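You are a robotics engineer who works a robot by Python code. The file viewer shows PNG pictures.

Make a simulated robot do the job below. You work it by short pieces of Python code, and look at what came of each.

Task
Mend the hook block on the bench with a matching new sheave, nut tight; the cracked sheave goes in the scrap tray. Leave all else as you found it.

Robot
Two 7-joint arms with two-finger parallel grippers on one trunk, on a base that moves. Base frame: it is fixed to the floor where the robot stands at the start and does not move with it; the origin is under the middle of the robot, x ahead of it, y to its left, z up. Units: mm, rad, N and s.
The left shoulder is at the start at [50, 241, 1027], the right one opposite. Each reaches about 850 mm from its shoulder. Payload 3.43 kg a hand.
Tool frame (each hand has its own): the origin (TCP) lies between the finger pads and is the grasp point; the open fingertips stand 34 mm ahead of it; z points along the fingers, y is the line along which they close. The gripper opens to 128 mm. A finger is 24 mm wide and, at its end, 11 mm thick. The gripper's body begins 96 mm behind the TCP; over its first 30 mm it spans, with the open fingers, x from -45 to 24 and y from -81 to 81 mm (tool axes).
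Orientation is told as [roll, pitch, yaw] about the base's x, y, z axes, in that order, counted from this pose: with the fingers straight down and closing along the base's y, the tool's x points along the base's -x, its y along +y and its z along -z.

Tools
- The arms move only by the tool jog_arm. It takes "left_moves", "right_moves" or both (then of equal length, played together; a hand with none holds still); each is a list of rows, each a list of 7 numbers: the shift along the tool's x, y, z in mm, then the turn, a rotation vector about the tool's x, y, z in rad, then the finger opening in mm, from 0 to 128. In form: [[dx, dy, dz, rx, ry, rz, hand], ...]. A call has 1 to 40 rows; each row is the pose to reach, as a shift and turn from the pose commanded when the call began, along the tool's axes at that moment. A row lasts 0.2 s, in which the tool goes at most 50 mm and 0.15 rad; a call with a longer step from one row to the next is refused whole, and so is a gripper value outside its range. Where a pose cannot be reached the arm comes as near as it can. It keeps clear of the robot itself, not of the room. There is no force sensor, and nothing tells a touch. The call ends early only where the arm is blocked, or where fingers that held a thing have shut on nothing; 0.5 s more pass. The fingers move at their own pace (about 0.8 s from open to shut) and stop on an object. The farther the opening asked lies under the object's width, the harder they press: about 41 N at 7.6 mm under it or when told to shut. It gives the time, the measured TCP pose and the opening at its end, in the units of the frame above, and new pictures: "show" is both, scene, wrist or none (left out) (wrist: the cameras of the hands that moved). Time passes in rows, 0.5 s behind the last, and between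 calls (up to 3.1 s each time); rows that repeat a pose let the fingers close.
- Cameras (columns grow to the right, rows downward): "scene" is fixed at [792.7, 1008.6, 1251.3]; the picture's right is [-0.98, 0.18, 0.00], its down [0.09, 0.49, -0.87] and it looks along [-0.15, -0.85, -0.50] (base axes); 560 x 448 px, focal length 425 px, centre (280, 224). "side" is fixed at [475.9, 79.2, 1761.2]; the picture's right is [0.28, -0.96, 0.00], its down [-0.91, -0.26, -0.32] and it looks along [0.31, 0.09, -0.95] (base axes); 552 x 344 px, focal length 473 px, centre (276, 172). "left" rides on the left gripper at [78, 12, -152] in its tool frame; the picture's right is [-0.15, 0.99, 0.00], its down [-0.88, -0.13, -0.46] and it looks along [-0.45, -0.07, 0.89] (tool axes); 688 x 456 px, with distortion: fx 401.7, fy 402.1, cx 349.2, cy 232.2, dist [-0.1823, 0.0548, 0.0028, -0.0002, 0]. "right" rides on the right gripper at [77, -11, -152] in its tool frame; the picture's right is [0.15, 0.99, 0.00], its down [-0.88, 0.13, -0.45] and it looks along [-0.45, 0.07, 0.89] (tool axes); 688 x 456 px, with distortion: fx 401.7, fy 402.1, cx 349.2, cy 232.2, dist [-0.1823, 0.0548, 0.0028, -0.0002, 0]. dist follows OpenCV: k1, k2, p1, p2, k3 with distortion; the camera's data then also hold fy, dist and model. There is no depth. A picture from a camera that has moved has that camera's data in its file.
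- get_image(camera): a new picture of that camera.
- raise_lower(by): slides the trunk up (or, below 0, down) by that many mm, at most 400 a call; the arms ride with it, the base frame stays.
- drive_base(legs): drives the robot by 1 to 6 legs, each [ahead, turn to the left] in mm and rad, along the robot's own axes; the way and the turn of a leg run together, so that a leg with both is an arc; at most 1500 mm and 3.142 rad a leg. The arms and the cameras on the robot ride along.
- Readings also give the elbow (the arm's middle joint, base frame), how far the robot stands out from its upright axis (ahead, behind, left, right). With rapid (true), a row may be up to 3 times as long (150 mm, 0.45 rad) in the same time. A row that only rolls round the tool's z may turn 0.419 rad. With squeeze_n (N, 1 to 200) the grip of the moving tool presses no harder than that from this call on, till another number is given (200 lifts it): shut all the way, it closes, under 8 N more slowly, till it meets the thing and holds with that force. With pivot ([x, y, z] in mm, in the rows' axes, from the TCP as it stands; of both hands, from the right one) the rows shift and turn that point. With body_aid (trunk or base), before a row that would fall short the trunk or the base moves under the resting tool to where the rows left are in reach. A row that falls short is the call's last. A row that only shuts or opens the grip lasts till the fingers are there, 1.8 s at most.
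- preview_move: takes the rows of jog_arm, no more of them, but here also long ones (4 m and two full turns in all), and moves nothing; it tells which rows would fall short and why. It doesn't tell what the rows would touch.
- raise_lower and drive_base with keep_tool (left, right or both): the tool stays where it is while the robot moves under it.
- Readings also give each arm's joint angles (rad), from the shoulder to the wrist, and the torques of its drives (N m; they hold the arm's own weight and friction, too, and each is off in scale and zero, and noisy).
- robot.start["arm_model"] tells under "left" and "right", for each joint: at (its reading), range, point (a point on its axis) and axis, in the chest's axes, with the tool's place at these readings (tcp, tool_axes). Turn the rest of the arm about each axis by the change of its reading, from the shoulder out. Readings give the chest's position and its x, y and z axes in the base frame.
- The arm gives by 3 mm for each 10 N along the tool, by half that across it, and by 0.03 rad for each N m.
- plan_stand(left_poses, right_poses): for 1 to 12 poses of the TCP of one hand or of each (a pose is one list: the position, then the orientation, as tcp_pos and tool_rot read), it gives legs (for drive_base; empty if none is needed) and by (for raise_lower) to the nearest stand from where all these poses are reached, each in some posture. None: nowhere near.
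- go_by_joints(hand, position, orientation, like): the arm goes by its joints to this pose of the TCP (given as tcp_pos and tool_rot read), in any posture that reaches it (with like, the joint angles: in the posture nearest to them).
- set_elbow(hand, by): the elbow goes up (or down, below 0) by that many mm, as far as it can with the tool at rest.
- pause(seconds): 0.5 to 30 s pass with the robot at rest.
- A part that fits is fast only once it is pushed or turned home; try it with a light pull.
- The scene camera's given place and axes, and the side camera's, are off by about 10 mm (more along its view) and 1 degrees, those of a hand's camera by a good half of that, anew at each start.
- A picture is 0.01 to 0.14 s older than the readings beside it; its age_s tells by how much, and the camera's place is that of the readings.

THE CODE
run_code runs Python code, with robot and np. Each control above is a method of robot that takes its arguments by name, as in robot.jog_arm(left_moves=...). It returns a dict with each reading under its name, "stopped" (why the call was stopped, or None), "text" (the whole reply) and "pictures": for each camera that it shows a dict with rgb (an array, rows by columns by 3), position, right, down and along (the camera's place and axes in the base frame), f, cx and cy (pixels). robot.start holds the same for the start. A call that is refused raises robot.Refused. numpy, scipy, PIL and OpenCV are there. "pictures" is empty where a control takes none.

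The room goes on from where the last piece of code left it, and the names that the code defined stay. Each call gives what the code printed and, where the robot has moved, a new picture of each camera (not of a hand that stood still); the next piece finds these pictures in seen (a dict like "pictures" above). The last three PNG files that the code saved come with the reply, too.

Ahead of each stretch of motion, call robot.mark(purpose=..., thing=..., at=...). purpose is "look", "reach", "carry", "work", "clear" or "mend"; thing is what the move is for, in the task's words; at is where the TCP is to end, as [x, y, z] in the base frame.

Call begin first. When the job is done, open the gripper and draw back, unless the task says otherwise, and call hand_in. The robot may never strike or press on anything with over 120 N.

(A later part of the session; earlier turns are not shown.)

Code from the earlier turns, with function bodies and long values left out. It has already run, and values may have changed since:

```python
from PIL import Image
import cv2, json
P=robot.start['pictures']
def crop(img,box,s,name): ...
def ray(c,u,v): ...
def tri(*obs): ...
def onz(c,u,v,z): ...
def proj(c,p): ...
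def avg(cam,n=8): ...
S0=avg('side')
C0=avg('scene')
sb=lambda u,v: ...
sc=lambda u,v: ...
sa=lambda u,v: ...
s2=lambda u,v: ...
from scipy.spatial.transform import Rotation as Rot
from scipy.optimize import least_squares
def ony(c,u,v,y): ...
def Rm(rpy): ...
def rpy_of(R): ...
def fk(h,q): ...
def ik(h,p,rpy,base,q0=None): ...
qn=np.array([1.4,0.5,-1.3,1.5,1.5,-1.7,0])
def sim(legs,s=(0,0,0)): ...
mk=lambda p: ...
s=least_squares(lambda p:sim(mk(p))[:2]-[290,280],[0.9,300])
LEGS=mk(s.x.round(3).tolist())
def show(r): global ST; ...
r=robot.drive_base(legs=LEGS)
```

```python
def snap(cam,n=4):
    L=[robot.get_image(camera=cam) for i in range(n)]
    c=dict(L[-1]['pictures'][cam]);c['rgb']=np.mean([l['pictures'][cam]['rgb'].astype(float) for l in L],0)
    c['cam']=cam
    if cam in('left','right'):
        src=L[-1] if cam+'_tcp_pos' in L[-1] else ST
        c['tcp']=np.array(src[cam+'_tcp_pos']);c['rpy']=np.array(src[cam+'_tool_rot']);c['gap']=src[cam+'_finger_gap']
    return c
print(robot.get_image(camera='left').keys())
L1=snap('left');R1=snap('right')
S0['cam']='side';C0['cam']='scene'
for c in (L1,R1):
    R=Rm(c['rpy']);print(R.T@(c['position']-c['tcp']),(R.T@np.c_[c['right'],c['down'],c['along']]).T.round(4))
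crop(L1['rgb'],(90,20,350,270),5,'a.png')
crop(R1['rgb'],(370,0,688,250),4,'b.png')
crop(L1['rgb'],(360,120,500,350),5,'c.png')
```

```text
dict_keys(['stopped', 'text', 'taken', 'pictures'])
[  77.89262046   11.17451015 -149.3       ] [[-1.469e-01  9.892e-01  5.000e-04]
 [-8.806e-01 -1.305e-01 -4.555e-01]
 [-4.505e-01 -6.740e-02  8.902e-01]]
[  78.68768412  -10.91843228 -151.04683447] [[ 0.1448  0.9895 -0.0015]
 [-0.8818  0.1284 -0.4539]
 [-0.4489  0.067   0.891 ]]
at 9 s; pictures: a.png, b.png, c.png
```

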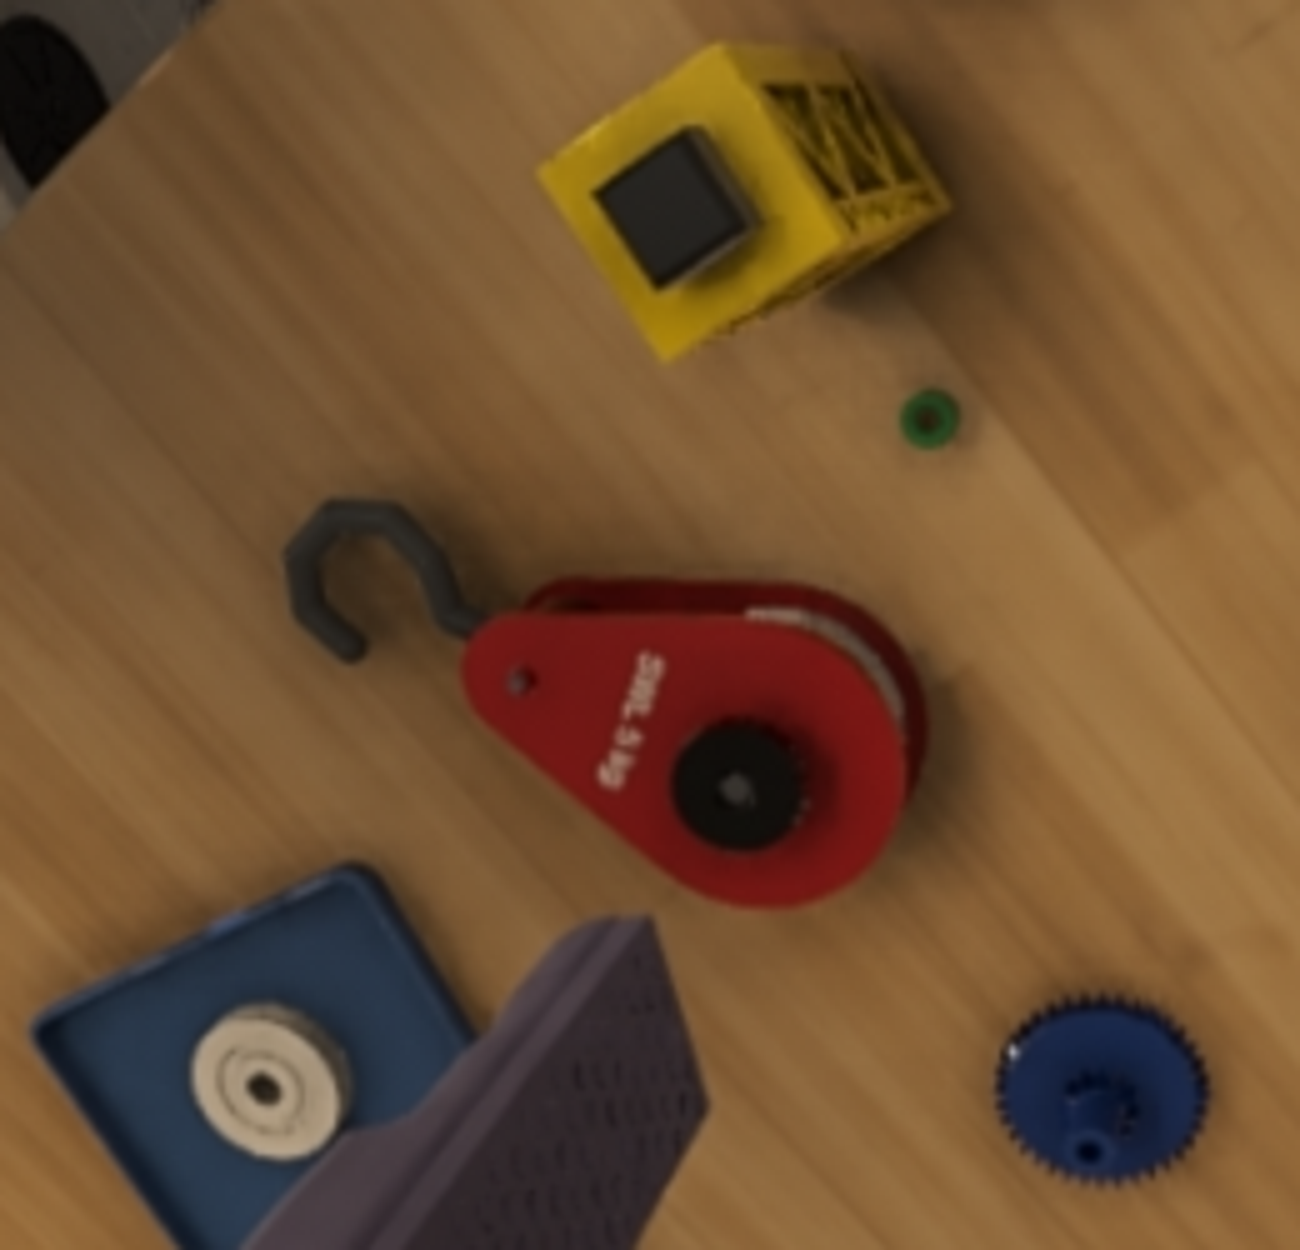

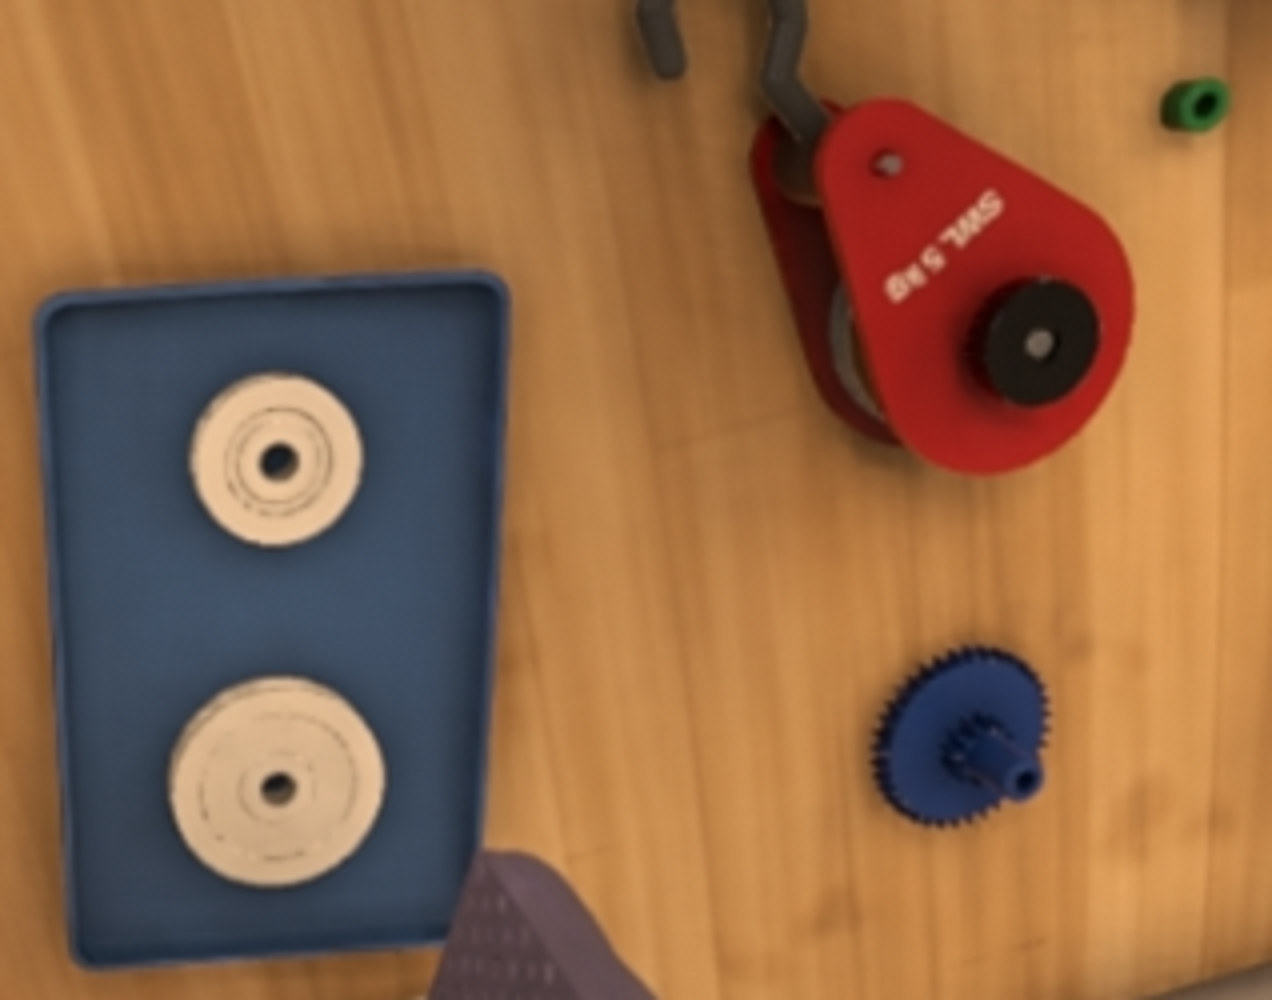

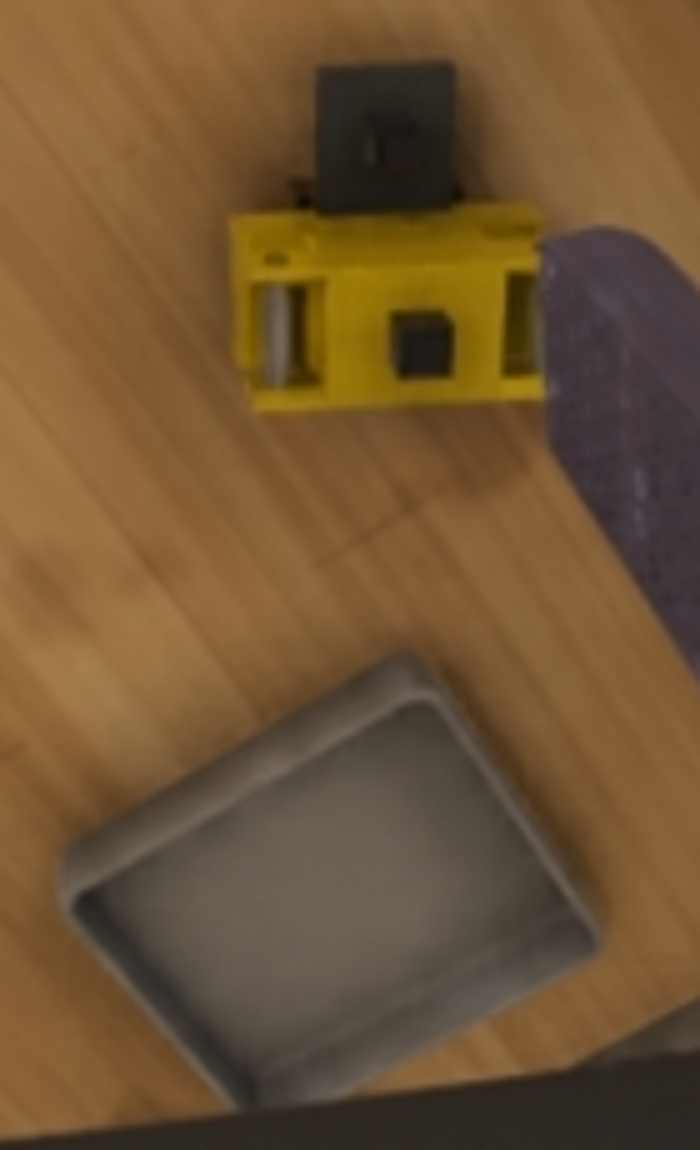

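```python
print(seen['left']['position'],L1['position'],robot.get_image(camera='left')['pictures']['left']['position'])
print(robot.get_image(camera='left')['text'])
def cropm(c,box,s,name,pts=(),gain=1.0,grid=0):
    img=np.clip(np.asarray(c['rgb'],float)*gain,0,255).astype(np.uint8)
    im=np.array(Image.fromarray(img).crop(box).resize((int((box[2]-box[0])*s),int((box[3]-box[1])*s)),Image.BICUBIC))
    for u,v in pts:
        cv2.drawMarker(im,(int(round((u+.5-box[0])*s-.5)),int(round((v+.5-box[1])*s-.5))),(0,255,0),cv2.MARKER_CROSS,7,1)
    if name: Image.fromarray(im).save(name)
    return im
NOM={'left':(np.array([78,12,-152.]),),'right':(np.array([77,-11,-152.]),)}
def toolcam(c):
    R=Rm(c['rpy']);d=dict(c);d['position']=NOM[c['cam']][0]
    for k in('right','down','along'): d[k]=R.T@c[k]
    return d
tips=[[x,y,34] for x in(12,-12) for y in(-75,-64,64,75)]
pl=proj(toolcam(L1),tips);pr=proj(toolcam(R1),tips);print(pl.round(1),pr.round(1))
a=np.hstack([cropm(L1,(170,185,250,265),8,None,pl,1.5),cropm(L1,(450,150,530,230),8,None,pl,1.5)])
b=np.hstack([cropm(R1,(170,150,250,230),8,None,pr,1.2),cropm(R1,(455,195,535,275),8,None,pr,1.2)])
Image.fromarray(np.vstack([a,b])).save('a.png')
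```

```text
[ 693.9  551.3 1222.4] [ 693.9  551.3 1222.4] [ 693.9  551.3 1222.4]
taken
[[200.9 202.7]
 [220.8 199.5]
 [474.3 164. ]
 [496.  161.4]
 [214.2 243.3]
 [233.3 240.6]
 [475.1 208.5]
 [495.8 205.8]] [[200.3 160.3]
 [222.  162.9]
 [476.2 197.9]
 [496.2 201. ]
 [200.6 204.8]
 [221.4 207.5]
 [463.8 239.2]
 [483.1 241.8]]
at 9 s; pictures: a.png
```

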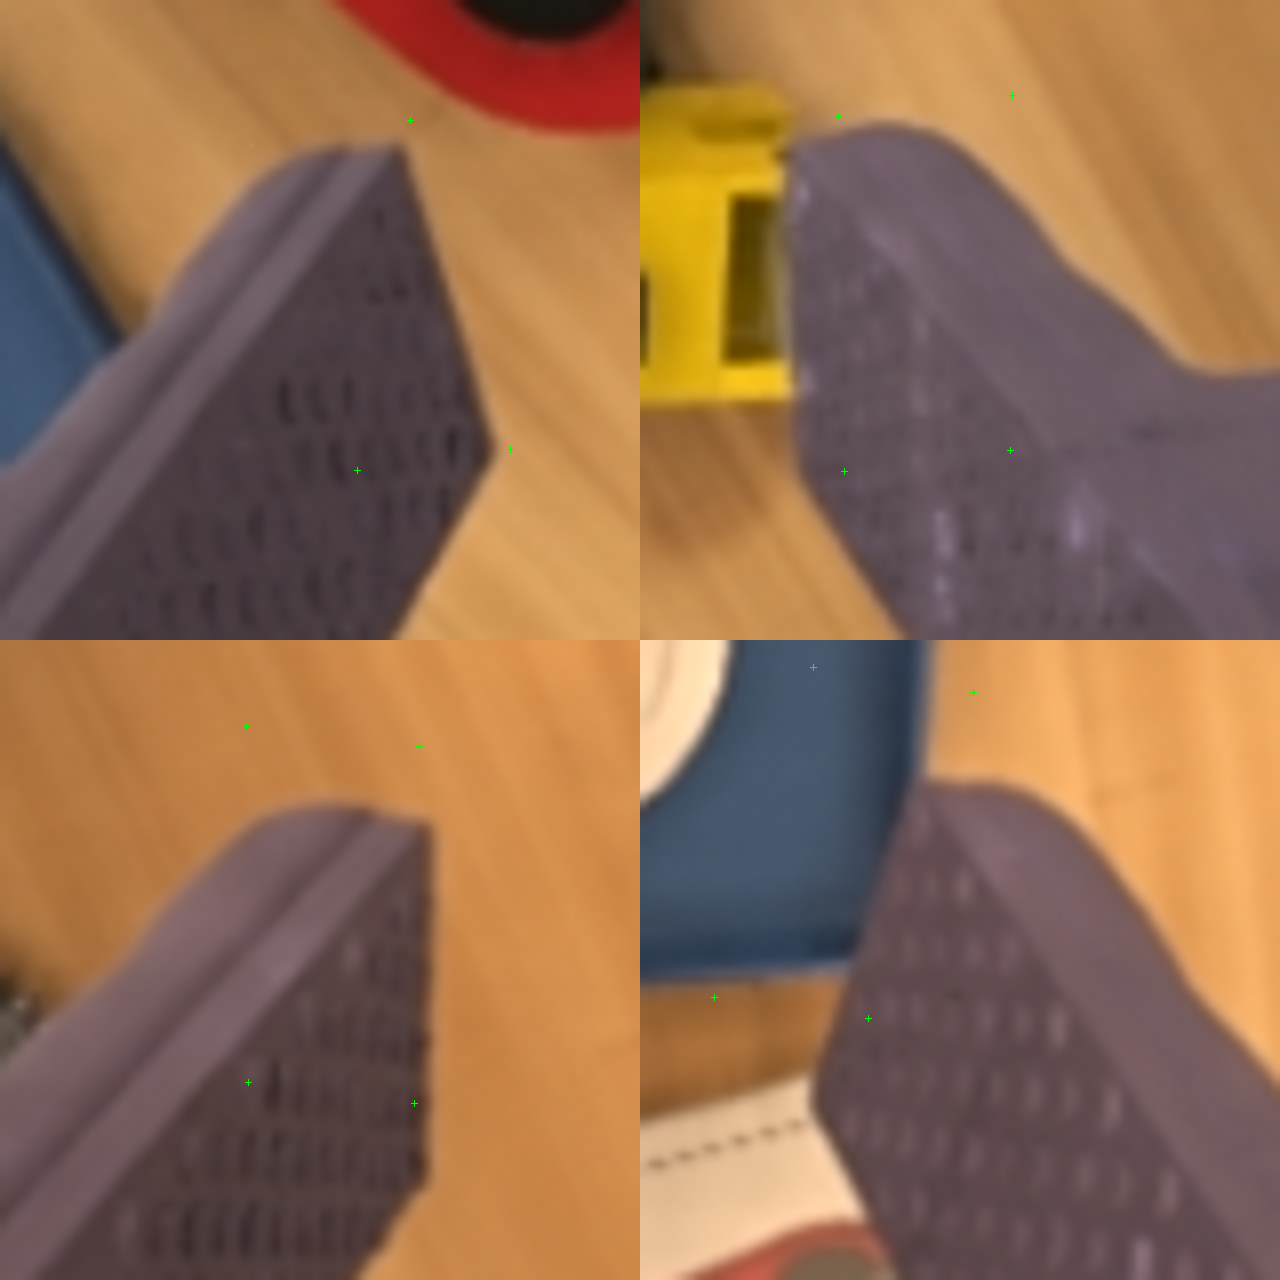

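```python
def px(box,s,u,v): return (box[0]+(u+.5)/s-.5,box[1]+(v+.5)/s-.5)
def ortho(M):
    U,_,V=np.linalg.svd(M);return U@V
MNT={}
for h,cs in(('left',[(L1,L1['rpy']),(P['left'],[0.002,-0.001,0.001])]),('right',[(R1,R1['rpy']),(P['right'],[-0.001,-0.001,0.001])])):
    MNT[h]=(NOM[h][0],ortho(sum(Rm(r).T@np.c_[c['right'],c['down'],c['along']] for c,r in cs)))
TIPS={'left':[((1,-1),128.1,px((170,185),8,403,145)),((-1,-1),128.1,px((170,185),8,494,447)),((1,1),128.1,px((450,150),8,150,141)),((-1,1),128.1,px((450,150),8,160,475))],
'right':[((1,-1),128.1,px((170,150),8,433,185)),((-1,-1),128.1,px((170,150),8,428,540)),((1,1),128.1,px((455,195),8,282,139)),((-1,1),128.1,px((455,195),8,172,460))]}
V={'S0':S0,'C0':C0,'L1':L1,'R1':R1};OBS=[]
def add(v,box,s,**k):
    for n,(a,b) in k.items(): OBS.append((v,n,px(box,s,a,b)))
add('S0',(140,110),6,axle=(278,326),pin=(311,479),big=(882,321),small=(757,527),green=(74,398),gear=(399,37))
add('C0',(160,200),7,axle=(606,425),pin=(776,377),big=(313,186),small=(596,199),green=(789,735),gear=(116,516))
add('S0',(0,0),2.5,ytower=(298,454),cab=(326,207),scrapA=(466,62),scrapC=(545,183),scrapD=(429,151),signBL=(668,307))
add('C0',(0,120),3.5,ytower=(1083,453),cab=(546,746),scrapA=(52,798),scrapC=(372,604),scrapD=(325,775),signBL=(572,457))
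add('L1',(90,20),5,axle=(736,789),pin=(517,682),small=(264,1088),green=(928,419),gear=(1089,1152),ytower=(670,209))
add('L1',(360,120),5,cab=(425,353),scrapA=(600,945),scrapC=(66,905),scrapD=(428,695))
add('R1',(370,0),4,axle=(1040,343),pin=(891,163),small=(279,461),big=(278,789),green=(1205,101),gear=(1023,779))
add('L1',(0,0),1,signBL=(256,303))
CORR={k:np.zeros(6) for k in('side','scene','left','right')}
def toolpose(c):
    t,M=MNT[c['cam']];R=ortho(np.c_[c['right'],c['down'],c['along']]@M.T+Rm(c['rpy']))
    return (c['position']-R@t+c['tcp'])/2,R
def mount(h,d=None):
    d=CORR[h] if d is None else d;t,M=MNT[h]
    return t+d[:3],M@Rot.from_rotvec(d[3:]).as_matrix()
def mkcam(c,p,M):
    e=dict(c);e['position']=p;e['right'],e['down'],e['along']=M.T;return e
def tcam(c,d=None): return mkcam(c,*mount(c['cam'],d))
def cc(c,d=None,dv=None):
    d=CORR[c['cam']] if d is None else d
    if c['cam'] in MNT:
        if 'tp' not in c: c['tp']=toolpose(c)
        p,R=c['tp'];dv=c.get('dv',np.zeros(6)) if dv is None else dv
        p=p+dv[:3];R=Rot.from_rotvec(dv[3:]).as_matrix()@R
        t,M=mount(c['cam'],d);return mkcam(c,p+R@t,R@M)
    return mkcam(c,c['position']+d[:3],np.c_[c['right'],c['down'],c['along']]@Rot.from_rotvec(d[3:]).as_matrix())
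LM={}
def bundle(verbose=True):
    names=sorted({n for v,n,_ in OBS if sum(o[1]==n for o in OBS)>1});ks=list(CORR);vs=[v for v in V if V[v]['cam'] in MNT]
    X=np.array([tri(*[(cc(V[v]),*uv) for v,m,uv in OBS if m==n])[0] for n in names])
    x0=np.r_[np.concatenate([CORR[k] for k in ks]),np.zeros(6*len(vs)),X.ravel(),11,34]
    byv={v:([names.index(n) for w,n,uv in OBS if w==v and n in names],np.array([uv for w,n,uv in OBS if w==v and n in names])) for v in V}
    def f(x,rep=False):
        D=dict(zip(ks,x[:24].reshape(4,6)));DV=dict(zip(vs,x[24:24+6*len(vs)].reshape(-1,6)));X=x[24+6*len(vs):-2].reshape(-1,3);r=[]
        for k in ks: r.append(D[k]/(np.array([4,4,4,.007,.007,.007]) if k in MNT else np.array([9,9,9,.014,.014,.014])))
        for v in vs: r.append(DV[v]/np.array([.7,.7,.7,.0015,.0015,.0015]))
        for v,(ii,uv) in byv.items():
            if not ii: continue
            e=np.atleast_2d(proj(cc(V[v],D[V[v]['cam']],DV.get(v)),X[ii]))-uv;r.append(e.ravel()/0.4)
            if rep: print(v,{names[i]:tuple(a.round(1).tolist()) for i,a in zip(ii,e) if abs(a).max()>.6},DV.get(v,np.zeros(1)).round(3))
        for h,T in TIPS.items():
            e=proj(tcam(L1 if h=='left' else R1,D[h]),[[s[0]*x[-2],s[1]*g/2,x[-1]] for s,g,_ in T])-np.array([t[2] for t in T]);r.append(e.ravel()/.5)
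            if rep: print(h,e.round(1).tolist())
        r.append([(x[-2]-11)/1,(x[-1]-33.7)/.7]);return np.concatenate(r)
    s=least_squares(f,x0,x_scale='jac',loss='soft_l1',f_scale=2);x=s.x
    sd=np.sqrt(np.diag(np.linalg.pinv(s.jac.T@s.jac)))
    for k,d in zip(ks,x[:24].reshape(4,6)): CORR[k]=d
    for v,d in zip(vs,x[24:24+6*len(vs)].reshape(-1,6)): V[v]['dv']=d
    for n,p,e in zip(names,x[24+6*len(vs):-2].reshape(-1,3),sd[24+6*len(vs):-2].reshape(-1,3)):
        LM[n]=p
        if verbose: print(n,p.round(1),e.round(1))
    if verbose: f(x,True);print({k:v.round(4).tolist() for k,v in CORR.items()},x[-2:])
np.set_printoptions(suppress=True,linewidth=160)
bundle()
hk=[(355,650),(305,610),(298,558),(335,514),(388,514),(428,558),(448,610)]
print('hook tip',tri((cc(L1),*px((90,20),5,353,648)),(cc(R1),*px((370,0),4,670,65)),(cc(S0),*px((140,110),6,394,611))))
for p in hk: print(onz(cc(L1),*px((90,20),5,*p),LM['axle'][2]-32))
```

```text
axle [736.1 368.6 808.3] [1.2 1.1 2.3]
big [809.8 165.2 768.4] [1.8 1.3 3.3]
cab [878.7 547.4 824.7] [1.6 1.3 2.6]
gear [861.  367.8 792.5] [1.6 1.2 2.7]
green [700.4 445.4 765. ] [1.3 1.2 2.7]
pin [687.2 341.1 799.1] [1.2 1.1 2.3]
scrapA [1086.5  497.8  778.6] [2.8 1.7 3.3]
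scrapC [981.5 383.  776.8] [2.2 1.5 3.1]
scrapD [981.9 499.  778.1] [2.3 1.5 3.1]
signBL [896.9 237.  759.7] [2.  1.5 3.3]
small [721.5 187.5 768.9] [1.4 1.2 3. ]
ytower [645.1 460.9 882.8] [0.9 1.  2.3]
S0 {} [0.]
C0 {'scrapA': (0.8, 0.5), 'scrapD': (-1.4, -0.4)} [0.]
L1 {'scrapA': (0.3, 0.7), 'scrapC': (-0.6, -0.3), 'scrapD': (-0.2, -0.8)} [ 0.051  0.05   0.152  0.     0.    -0.   ]
R1 {} [ 0.008 -0.042 -0.135 -0.    -0.     0.   ]
left [[-0.1, -0.3], [0.2, 0.4], [0.1, 0.1], [-0.1, -0.1]]
right [[0.0, 0.3], [-0.1, -0.3], [-0.2, -0.1], [0.2, 0.0]]
{'side': [-7.3342, 5.494, 0.4733, -0.0065, -0.0067, 0.0014], 'scene': [-2.9063, -7.0753, -3.3517, -0.0034, 0.0004, -0.0153], 'left': [0.8608, 1.832, -4.0148, 0.0055, 0.0014, 0.0007], 'right': [2.2482, -2.4151, 11.0977, -0.0046, -0.0076, -0.0101]} [11.41447249 33.59387975]
hook tip (array([654.7, 302.7, 774.9]), [0.2, 0.1, 0.2])
[655.6 303.5 776.3]
[640.8 300.7 776.3]
[631.  308.6 776.3]
[629.6 323.5 776.3]
[637.9 333.8 776.3]
[651.5 334.  776.3]
[663.4 329.  776.3]
at 9 s; pictures: none, as the robot has not moved
```

```python
CMD={}
for h,c in(('left',L1),('right',R1)):
    CMD[h]=np.r_[c['tp'][0],rpy_of(c['tp'][1]),128.]
def path(h,wps,v=35,w=0.12,blend=0,nmin=2,ramp=2):
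    """wps: [x,y,z,roll,pitch,yaw,gap]; corners rounded, speed ramped"""
    W=np.array([CMD[h]]+[list(a) for a in wps],float)
    ds=lambda a,b:max(np.linalg.norm(a[:3]-b[:3])/v,np.linalg.norm(a[3:6]-b[3:6])/w,1e-6)
    D=[W[0]]
    for i in range(1,len(W)-1):
        b=blend[i-1] if np.ndim(blend) else blend
        l0=np.linalg.norm(W[i,:3]-W[i-1,:3])+1e-9;l1=np.linalg.norm(W[i+1,:3]-W[i,:3])+1e-9
        A=W[i]+(W[i-1]-W[i])*min(b/l0,.5 if i>1 else 1);B=W[i]+(W[i+1]-W[i])*min(b/l1,.5 if i<len(W)-2 else 1)
        for t in np.linspace(0,1,12): D.append((1-t)**2*A+2*t*(1-t)*W[i]+t*t*B)
    D.append(W[-1]);D=np.array(D)
    s=np.r_[0,np.cumsum([ds(a,b) for a,b in zip(D[:-1],D[1:])])]
    n=nmin
    while True:
        k=np.arange(n);sp=np.minimum(1,np.minimum(k+1,n-k)/(ramp+.5))
        if sp.sum()>=s[-1]: break
        n+=1
    t=np.cumsum(sp)/sp.sum()*s[-1]
    return np.array([np.interp(t,s,D[:,j]) for j in range(7)]).T
def rows(h,T):
    R=Rm(CMD[h][3:6]);out=[]
    for a in T:
        if abs(a[3:5]-CMD[h][3:5]).max()<1e-9 and abs(a[3:5]).max()<1e-9: rv=np.array([0,0,-(a[5]-CMD[h][5])])
        else: rv=Rot.from_matrix(R.T@Rm(a[3:6])).as_rotvec()
        out.append([float(x) for x in np.r_[R.T@(a[:3]-CMD[h][:3]),rv,np.clip(a[6],0,128)]])
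    return out
LOG=[]
def play(TT,**kw):
    n=max(len(T) for T in TT.values())
    TT={h:np.vstack([T]+[T[-1:]]*(n-len(T))) for h,T in TT.items()}
    r=robot.jog_arm(**{h+'_moves':rows(h,T) for h,T in TT.items()},**kw)
    for h,T in TT.items(): CMD[h]=T[-1].copy()
    global ST;ST=r;LOG.append(({h:CMD[h].copy() for h in CMD},{k:v for k,v in r.items() if k!='pictures'}))
    for h in TT: print(h,'t',r['time_s'],'stop',r['stopped'],'pos',r[h+'_tcp_pos'],'err',(np.array(r[h+'_tcp_pos'])-CMD[h][:3]).round(1),'rot err',Rot.from_matrix(Rm(r[h+'_tool_rot'])@Rm(CMD[h][3:6]).T).as_rotvec().round(3),'gap',r[h+'_finger_gap'],'\n   q',r[h+'_joint angles'],'tau',r[h+'_joint torques'],'elbow',r[h+'_elbow'])
    if r['stopped']: print(r['text']);raise RuntimeError('stopped')
    return r
def go(h,wps,squeeze=None,**kw):
    return play({h:path(h,wps,**kw)},**({'squeeze_n':squeeze} if squeeze else {}))
def grip(h,g,squeeze=None):
    a=CMD[h].copy();a[6]=g;return play({h:a[None]},**({'squeeze_n':squeeze} if squeeze else {}))
def prev(h,T): print(robot.preview_move(**{h+'_moves':rows(h,T)})['text'])
HR=[0,-0.7,0.512];HP=np.array([634.3,311.5,794.7]);zt=Rm(HR)[:,2];print(zt)
T=path('right',[[*(HP-55*zt),*HR,64]]);print(len(T));prev('right',np.vstack([T,[*HP,*HR,64]]))
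```

```text
[ 0.56160734  0.31561626 -0.76484219]
12
every row is in reach
at 9 s; pictures: scene, side
```

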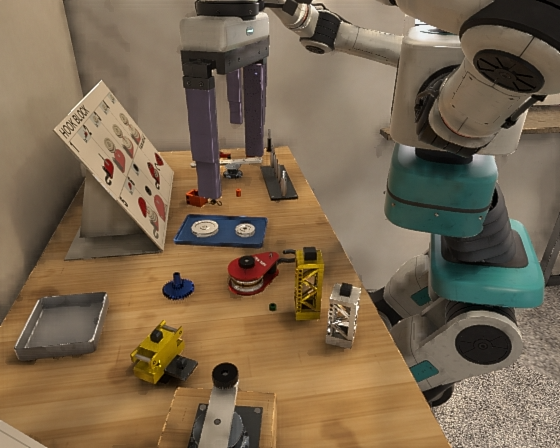

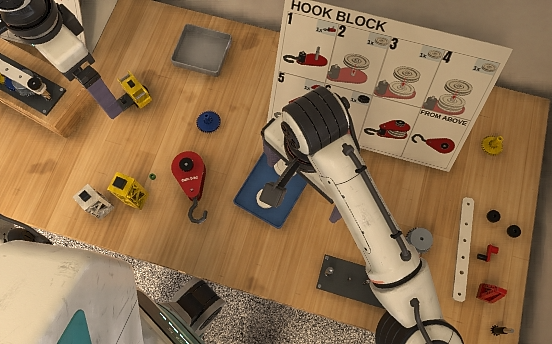

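```python
HR=[0,-0.65,0.512];Rh=Rm(HR);HP=np.array([646.5,318.3,775])-Rh@[2,0,24];print(HP,HP+Rh@[12,0,34])
pre=HP+[-6,-3.4,45]
robot.mark(purpose='reach',thing='hook of the hook block',at=HP.round().tolist())
go('right',[[*(pre+[-4,-2,50]),*HR,66],[*pre,*HR,66]],blend=50)
R2=snap('right')
cropm(R2,(180,60,520,380),4,'a.png',proj(cc(R2),[LM[k] for k in('axle','pin','green','gear','small','big')]+[[654.7,302.7,775],[637.9,333.8,776.3]]))
```

```text
[635.22604992 311.96418184 795.31638398] [644.83582066 317.36475214 760.98729796]
right t 12.3 stop None pos [628.3, 309.0, 840.2] err [-0.9  0.4 -0.1] rot err [ 0.005 -0.002  0.001] gap 67.7 
   q [1.522, -0.101, -1.742, 2.046, 0.819, -1.222, 1.316] tau [9.07, -0.62, 7.59, 0.57, -0.66, 0.22, -0.04] elbow [514.8, -61.8, 1066.9]
at 12 s; pictures: scene, right, side, a.png
```

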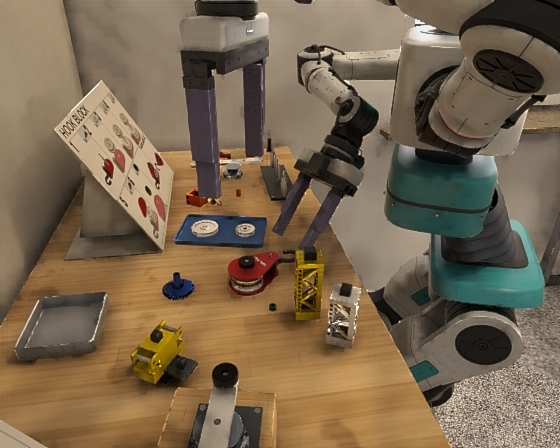

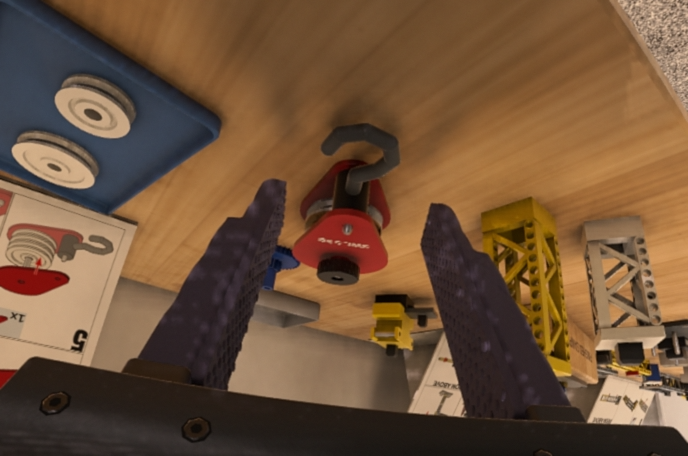

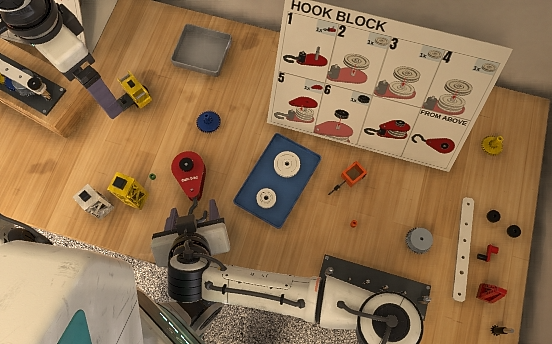

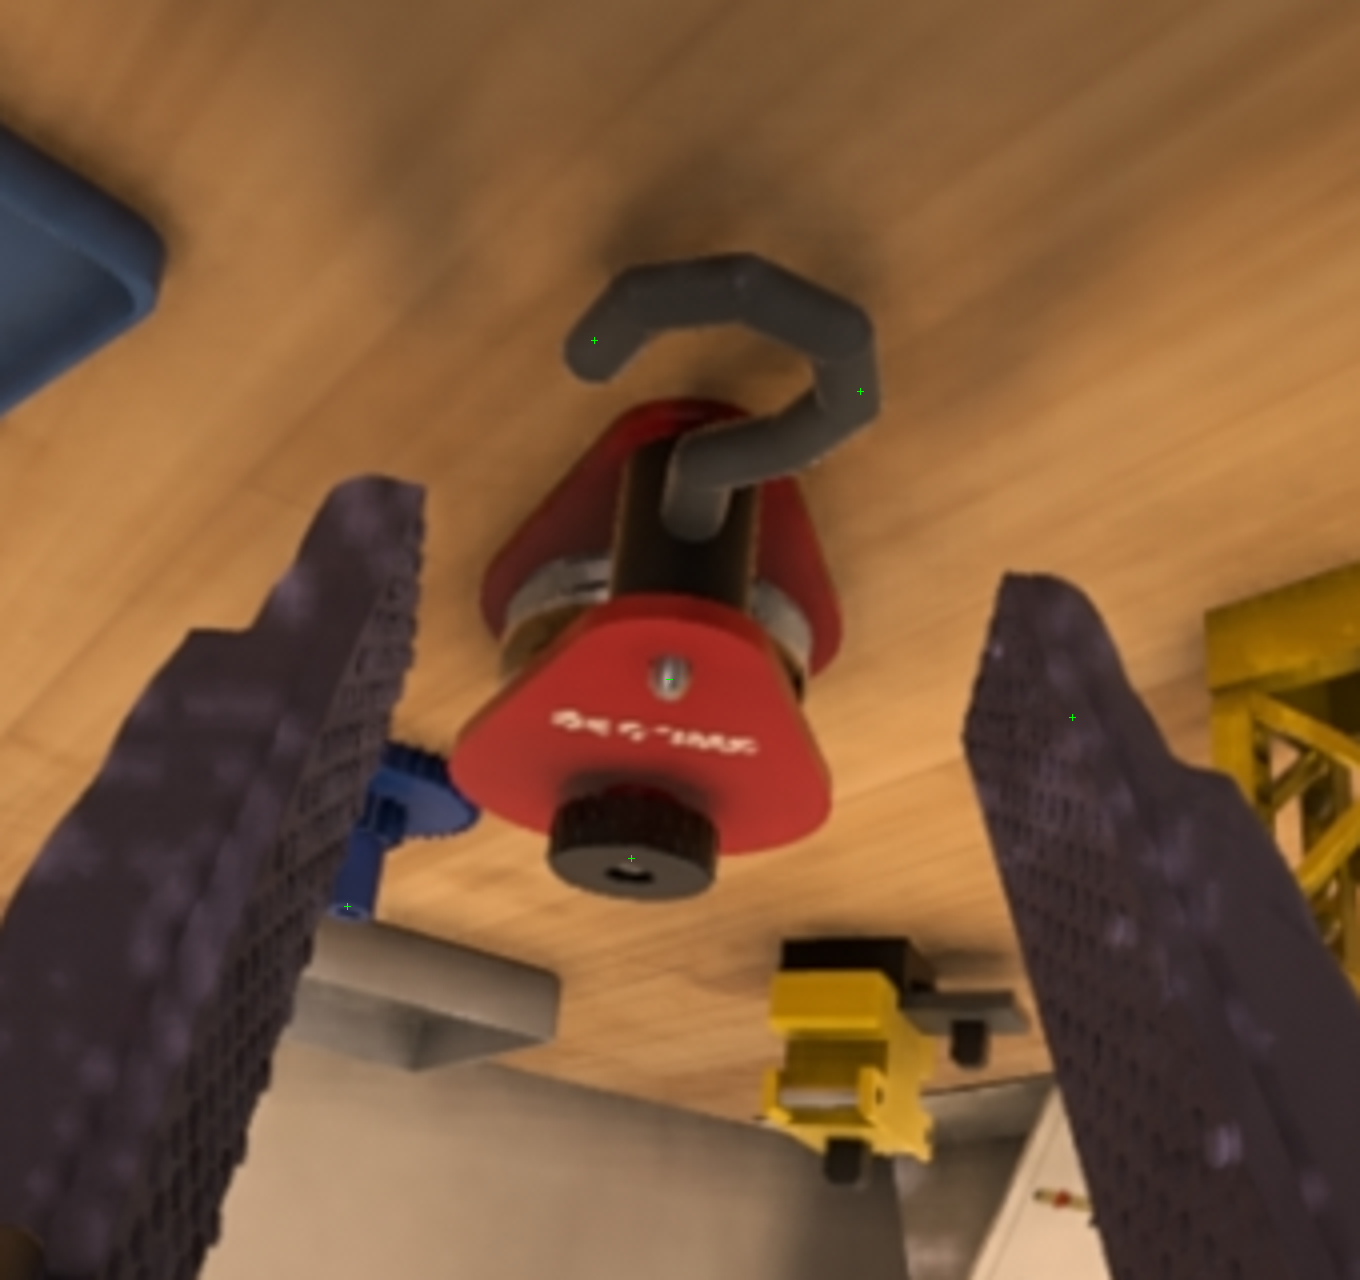

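```python
V['R2']=R2
add('R2',(180,60),4,axle=(630,863),pin=(669,686),gear=(347,911),cab=(845,1178),hooktip=(594,351))
add('R2',(0,0),1,small=(93,114.5),big=(54.5,166.5))
add('L1',(90,20),5,hooktip=(353,648));add('R1',(370,0),4,hooktip=(670,65));add('S0',(140,110),6,hooktip=(394,611))
add('R2',(180,60),4,hookL=(851,400),hookE=(741,286));add('L1',(90,20),5,hookL=(388,515),hookE=(300,558))
bundle()
print((LM['hookL']+LM['hooktip'])/2,np.linalg.norm(LM['hookL']-LM['hooktip']))
cropm(R2,(0,50,240,210),5,'a.png',proj(cc(R2),[LM[k] for k in('small','big')]))
```

```text
axle [736.4 368.7 809.5] [0.8 0.7 0.9]
big [809.9 165.9 770.3] [1.3 0.8 1.2]
cab [878.4 547.  827.2] [1.  1.  1.4]
gear [861.  367.7 794.2] [1.  0.8 1.1]
green [700.9 445.3 766.5] [0.9 0.8 1.1]
hookE [631.4 308.8 776.5] [0.9 0.7 1.1]
hookL [638.9 333.2 777.3] [0.9 0.7 1.1]
hooktip [655.2 302.9 776.1] [0.9 0.6 1.1]
pin [687.6 341.2 800.2] [0.8 0.6 1. ]
scrapA [1085.5  497.4  781.7] [1.9 1.3 2.1]
scrapC [981.  383.  779.5] [1.4 1.2 1.7]
scrapD [981.3 498.6 780.7] [1.5 1.2 1.8]
signBL [896.8 237.3 762.1] [1.3 1.2 1.6]
small [721.8 188.  771.3] [1.  0.7 1.1]
ytower [645.5 461.  883.6] [0.7 0.7 1.4]
S0 {} [0.]
C0 {'scrapA': (0.9, 0.5), 'scrapD': (-1.3, -0.4)} [0.]
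L1 {'scrapA': (0.3, 0.8), 'scrapC': (-0.6, -0.3), 'scrapD': (-0.2, -0.8)} [ 0.11   0.123  0.25   0.     0.    -0.   ]
R1 {} [ 0.273  0.35  -0.31  -0.    -0.     0.   ]
R2 {} [-0.319 -0.468  0.083  0.     0.    -0.   ]
left [[-0.2, -0.3], [0.3, 0.4], [0.0, 0.1], [-0.1, -0.2]]
right [[0.1, 0.3], [-0.0, -0.2], [-0.2, -0.1], [0.1, -0.0]]
{'side': [-7.5753, 5.1534, -0.5623, -0.005, -0.0073, 0.001], 'scene': [-4.0099, -8.9637, -3.8889, -0.0031, -0.0009, -0.0115], 'left': [1.3239, 2.0576, -4.1291, 0.0029, 0.0007, 0.0011], 'right': [2.5189, -2.7175, 10.8642, -0.0062, -0.0063, -0.0097]} [11.42486225 33.29114024]
[647.02274954 318.0411441  776.70477965] 34.453782386101885
at 12 s; pictures: a.png
```

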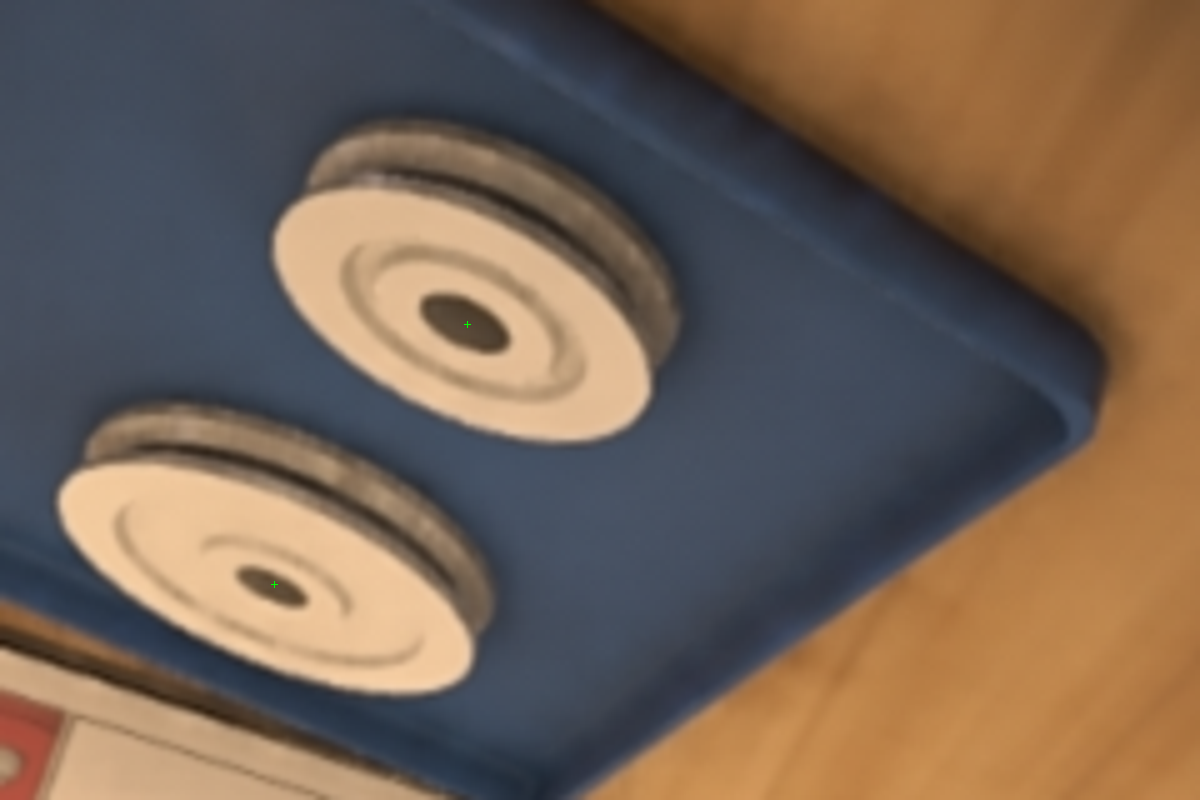

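```python
off=R2['tp'][0]+R2['dv'][:3]-CMD['right'][:3];print(off)
HP=np.array([647.0,318.05,776.7])-Rh@[2,0,23]-off
go('right',[[*HP,*HR,54]],v=20)
grip('right',0,squeeze=35)
R3=snap('right')
cropm(R3,(230,140,480,400),5,'a.png',proj(cc(R3),[LM[k] for k in('axle','pin','hookL','hookE','hooktip','gear')]))
```

```text
[-1.1386055  -0.51399124 -0.6661246 ]
right t 13.8 stop None pos [636.2, 312.9, 795.6] err [-1.2  0.4 -1.3] rot err [0.005 0.001 0.003] gap 52.9 
   q [1.436, -0.119, -1.833, 1.972, 0.712, -1.168, 1.318] tau [8.57, -1.6, 7.12, 1.11, -0.77, 0.16, -0.04] elbow [513.3, -57.0, 1040.2]
right t 14.7 stop None pos [636.2, 313.0, 795.5] err [-1.2  0.5 -1.4] rot err [0.005 0.001 0.003] gap 42.2 
   q [1.436, -0.119, -1.833, 1.972, 0.712, -1.169, 1.318] tau [8.97, -1.42, 7.13, 1.29, -0.75, 0.24, -0.04] elbow [513.4, -55.4, 1039.8]
at 15 s; pictures: scene, right, side, a.png
```

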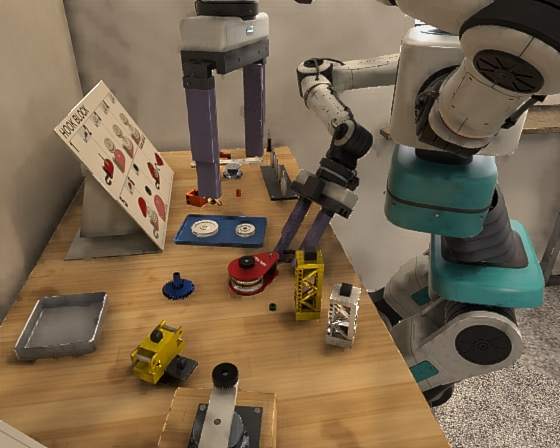

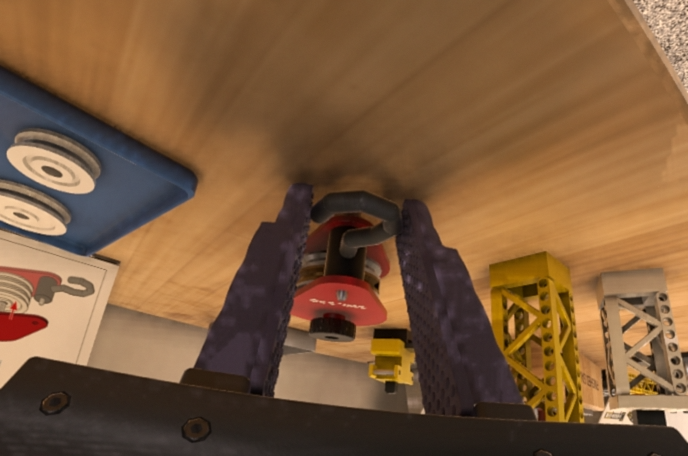

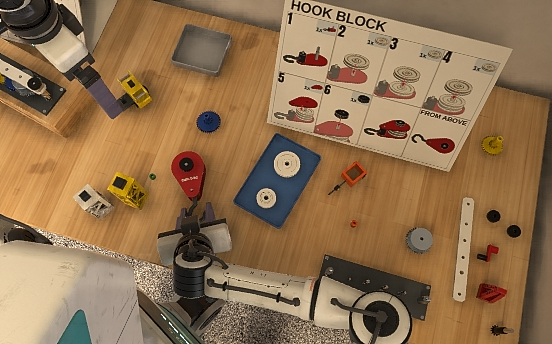

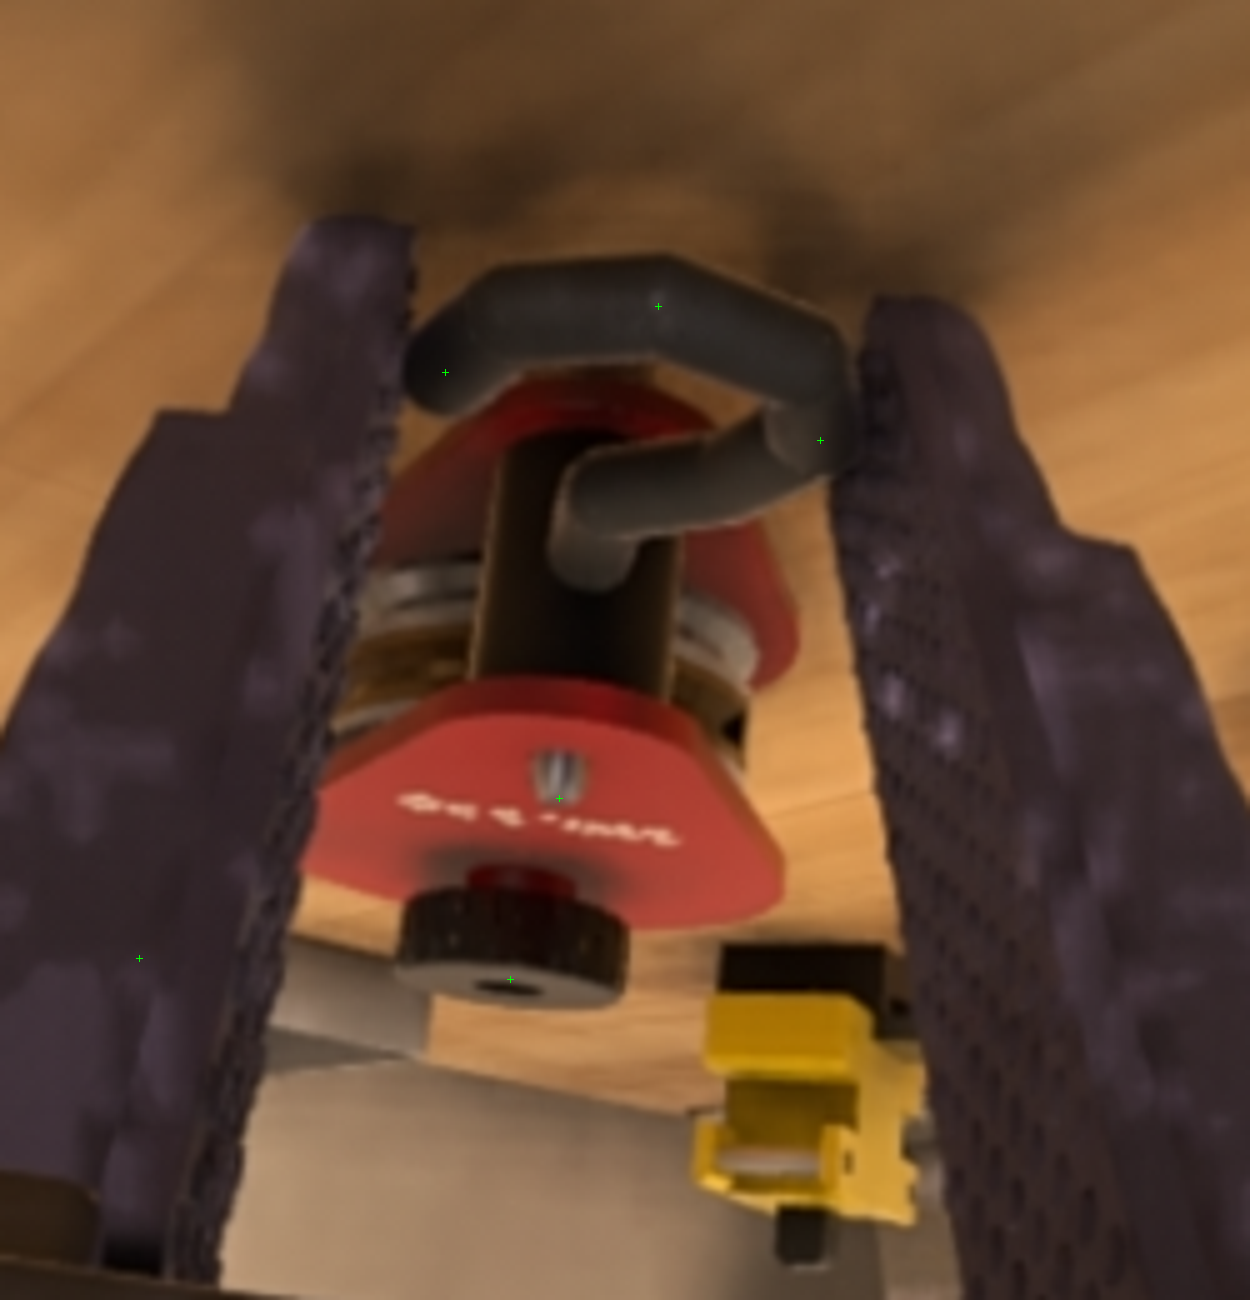

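```python
V['R3']=R3
add('R3',(230,140),5,pin=(558,797),cab=(795,1262))
add('R3',(0,0),1,small=(51,170.5),big=(20.5,212))
def zat(c,uv,xy):
    o,d=ray(cc(c),*uv);t=((np.array(xy)-o[:2])@d[:2])/(d[:2]@d[:2]);return (o+t*d).round(1)
u=np.array([np.cos(.512),np.sin(.512)]);A=LM['axle'][:2];Pn=LM['pin'][:2]
f=lambda a,b:px((230,140),5,a,b)
for n,uv,xy in[('nut top',(509,985),A),('nut top near',(515,960),A-15*u),('nut bot near',(523,892),A-15*u),('boss foot',(524,865),A-7*u),('cheek top',(566,714),Pn-15*u),('cheek bot',(571,677),Pn-15*u),('pin foot',(561,750),Pn-2.5*u),('low cheek top',(600,430),Pn-10*u),('bench',(607,378),Pn-15*u)]:
    print(n,zat(R3,f(*uv),xy))
BASE=np.array([289.5,275.3,1085.9,-0.485])
q,e,el,wr=ik('left',[736.4,368.7,930],[0,0,0.5],BASE,np.array([1.6,0.9,-1.3,2,1.7,-1.7,1.9]));print(q,e,el)
Y0=0.5-(q[6]+2.7);qL=q.copy();qL[6]=-2.7;print(Y0)
q0=np.array(ST['left_joint angles']);Rb=Rot.from_euler('z',BASE[3]).as_matrix()
for t in np.linspace(0,1,6):
    a,R,pts=fk('left',q0+(qL-q0)*t);print((Rb@a+BASE[:3]).round(),(Rb@R[:,2]).round(2),(Rb@pts[3]+BASE[:3]).round())
```

```text
nut top [736.4 368.6 810.3]
nut top near [723.6 360.9 809.9]
nut bot near [723.5 360.9 801.3]
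boss foot [730.4 365.  795.9]
cheek top [675.2 332.8 795.8]
cheek bot [675.1 332.9 791.8]
pin foot [685.7 339.5 795.8]
low cheek top [679.2 335.8 761.4]
bench [674.9 333.2 757.5]
[ 1.6   1.21 -1.31  2.19  1.75 -1.8   1.98] 0.0 [ 690.  657. 1094.]
-4.18
[ 758.  505. 1073.] [-0.  0. -1.] [ 560.  717. 1229.]
[ 756.  519. 1026.] [-0.04 -0.09 -1.  ] [ 560.  741. 1173.]
[753. 498. 982.] [-0.09 -0.15 -0.99] [ 580.  743. 1123.]
[748. 455. 950.] [-0.12 -0.15 -0.98] [ 614.  727. 1088.]
[741. 407. 934.] [-0.1  -0.1  -0.99] [ 655.  696. 1078.]
[735. 368. 930.] [-0.  0. -1.] [ 691.  657. 1095.]
at 15 s; pictures: none, as the robot has not moved
```

```python
robot.mark(purpose='reach',thing='nut',at=[736,369,833])
r=robot.go_by_joints(hand='left',position=[736.4,368.7,925],orientation=[0,0,Y0+2*np.pi],like=qL.tolist());show(r)
CMD['left']=np.array([736.4,368.7,925,0,0,Y0,128.])
L2=snap('left')
cropm(L2,(0,0,688,456),2,'a.png',proj(cc(L2),[LM[k] for k in('axle','pin','green','gear','ytower','hookL','hookE')]))
```

```text
t 18.6 stopped None base [290.6, 275.0, -0.483] [288.1, 275.1, 1087.0]
left [736.1, 368.8, 925.4] [-0.004, -0.002, 2.098] 128.1 [1.524, 1.211, -1.246, 2.192, 1.723, -1.81, -2.702] [9.2, 1.65, 5.79, -0.5, 0.04, -0.05, -0.03] [689.7, 657.2, 1088.8]
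right [636.2, 312.9, 795.5] [0.006, -0.651, 0.511] 42.2 [1.436, -0.119, -1.836, 1.97, 0.71, -1.166, 1.321] [9.25, -0.86, 7.44, 1.37, -0.61, 0.37, -0.04] [512.8, -53.4, 1039.8]
at 19 s; pictures: scene, left, side, a.png
```

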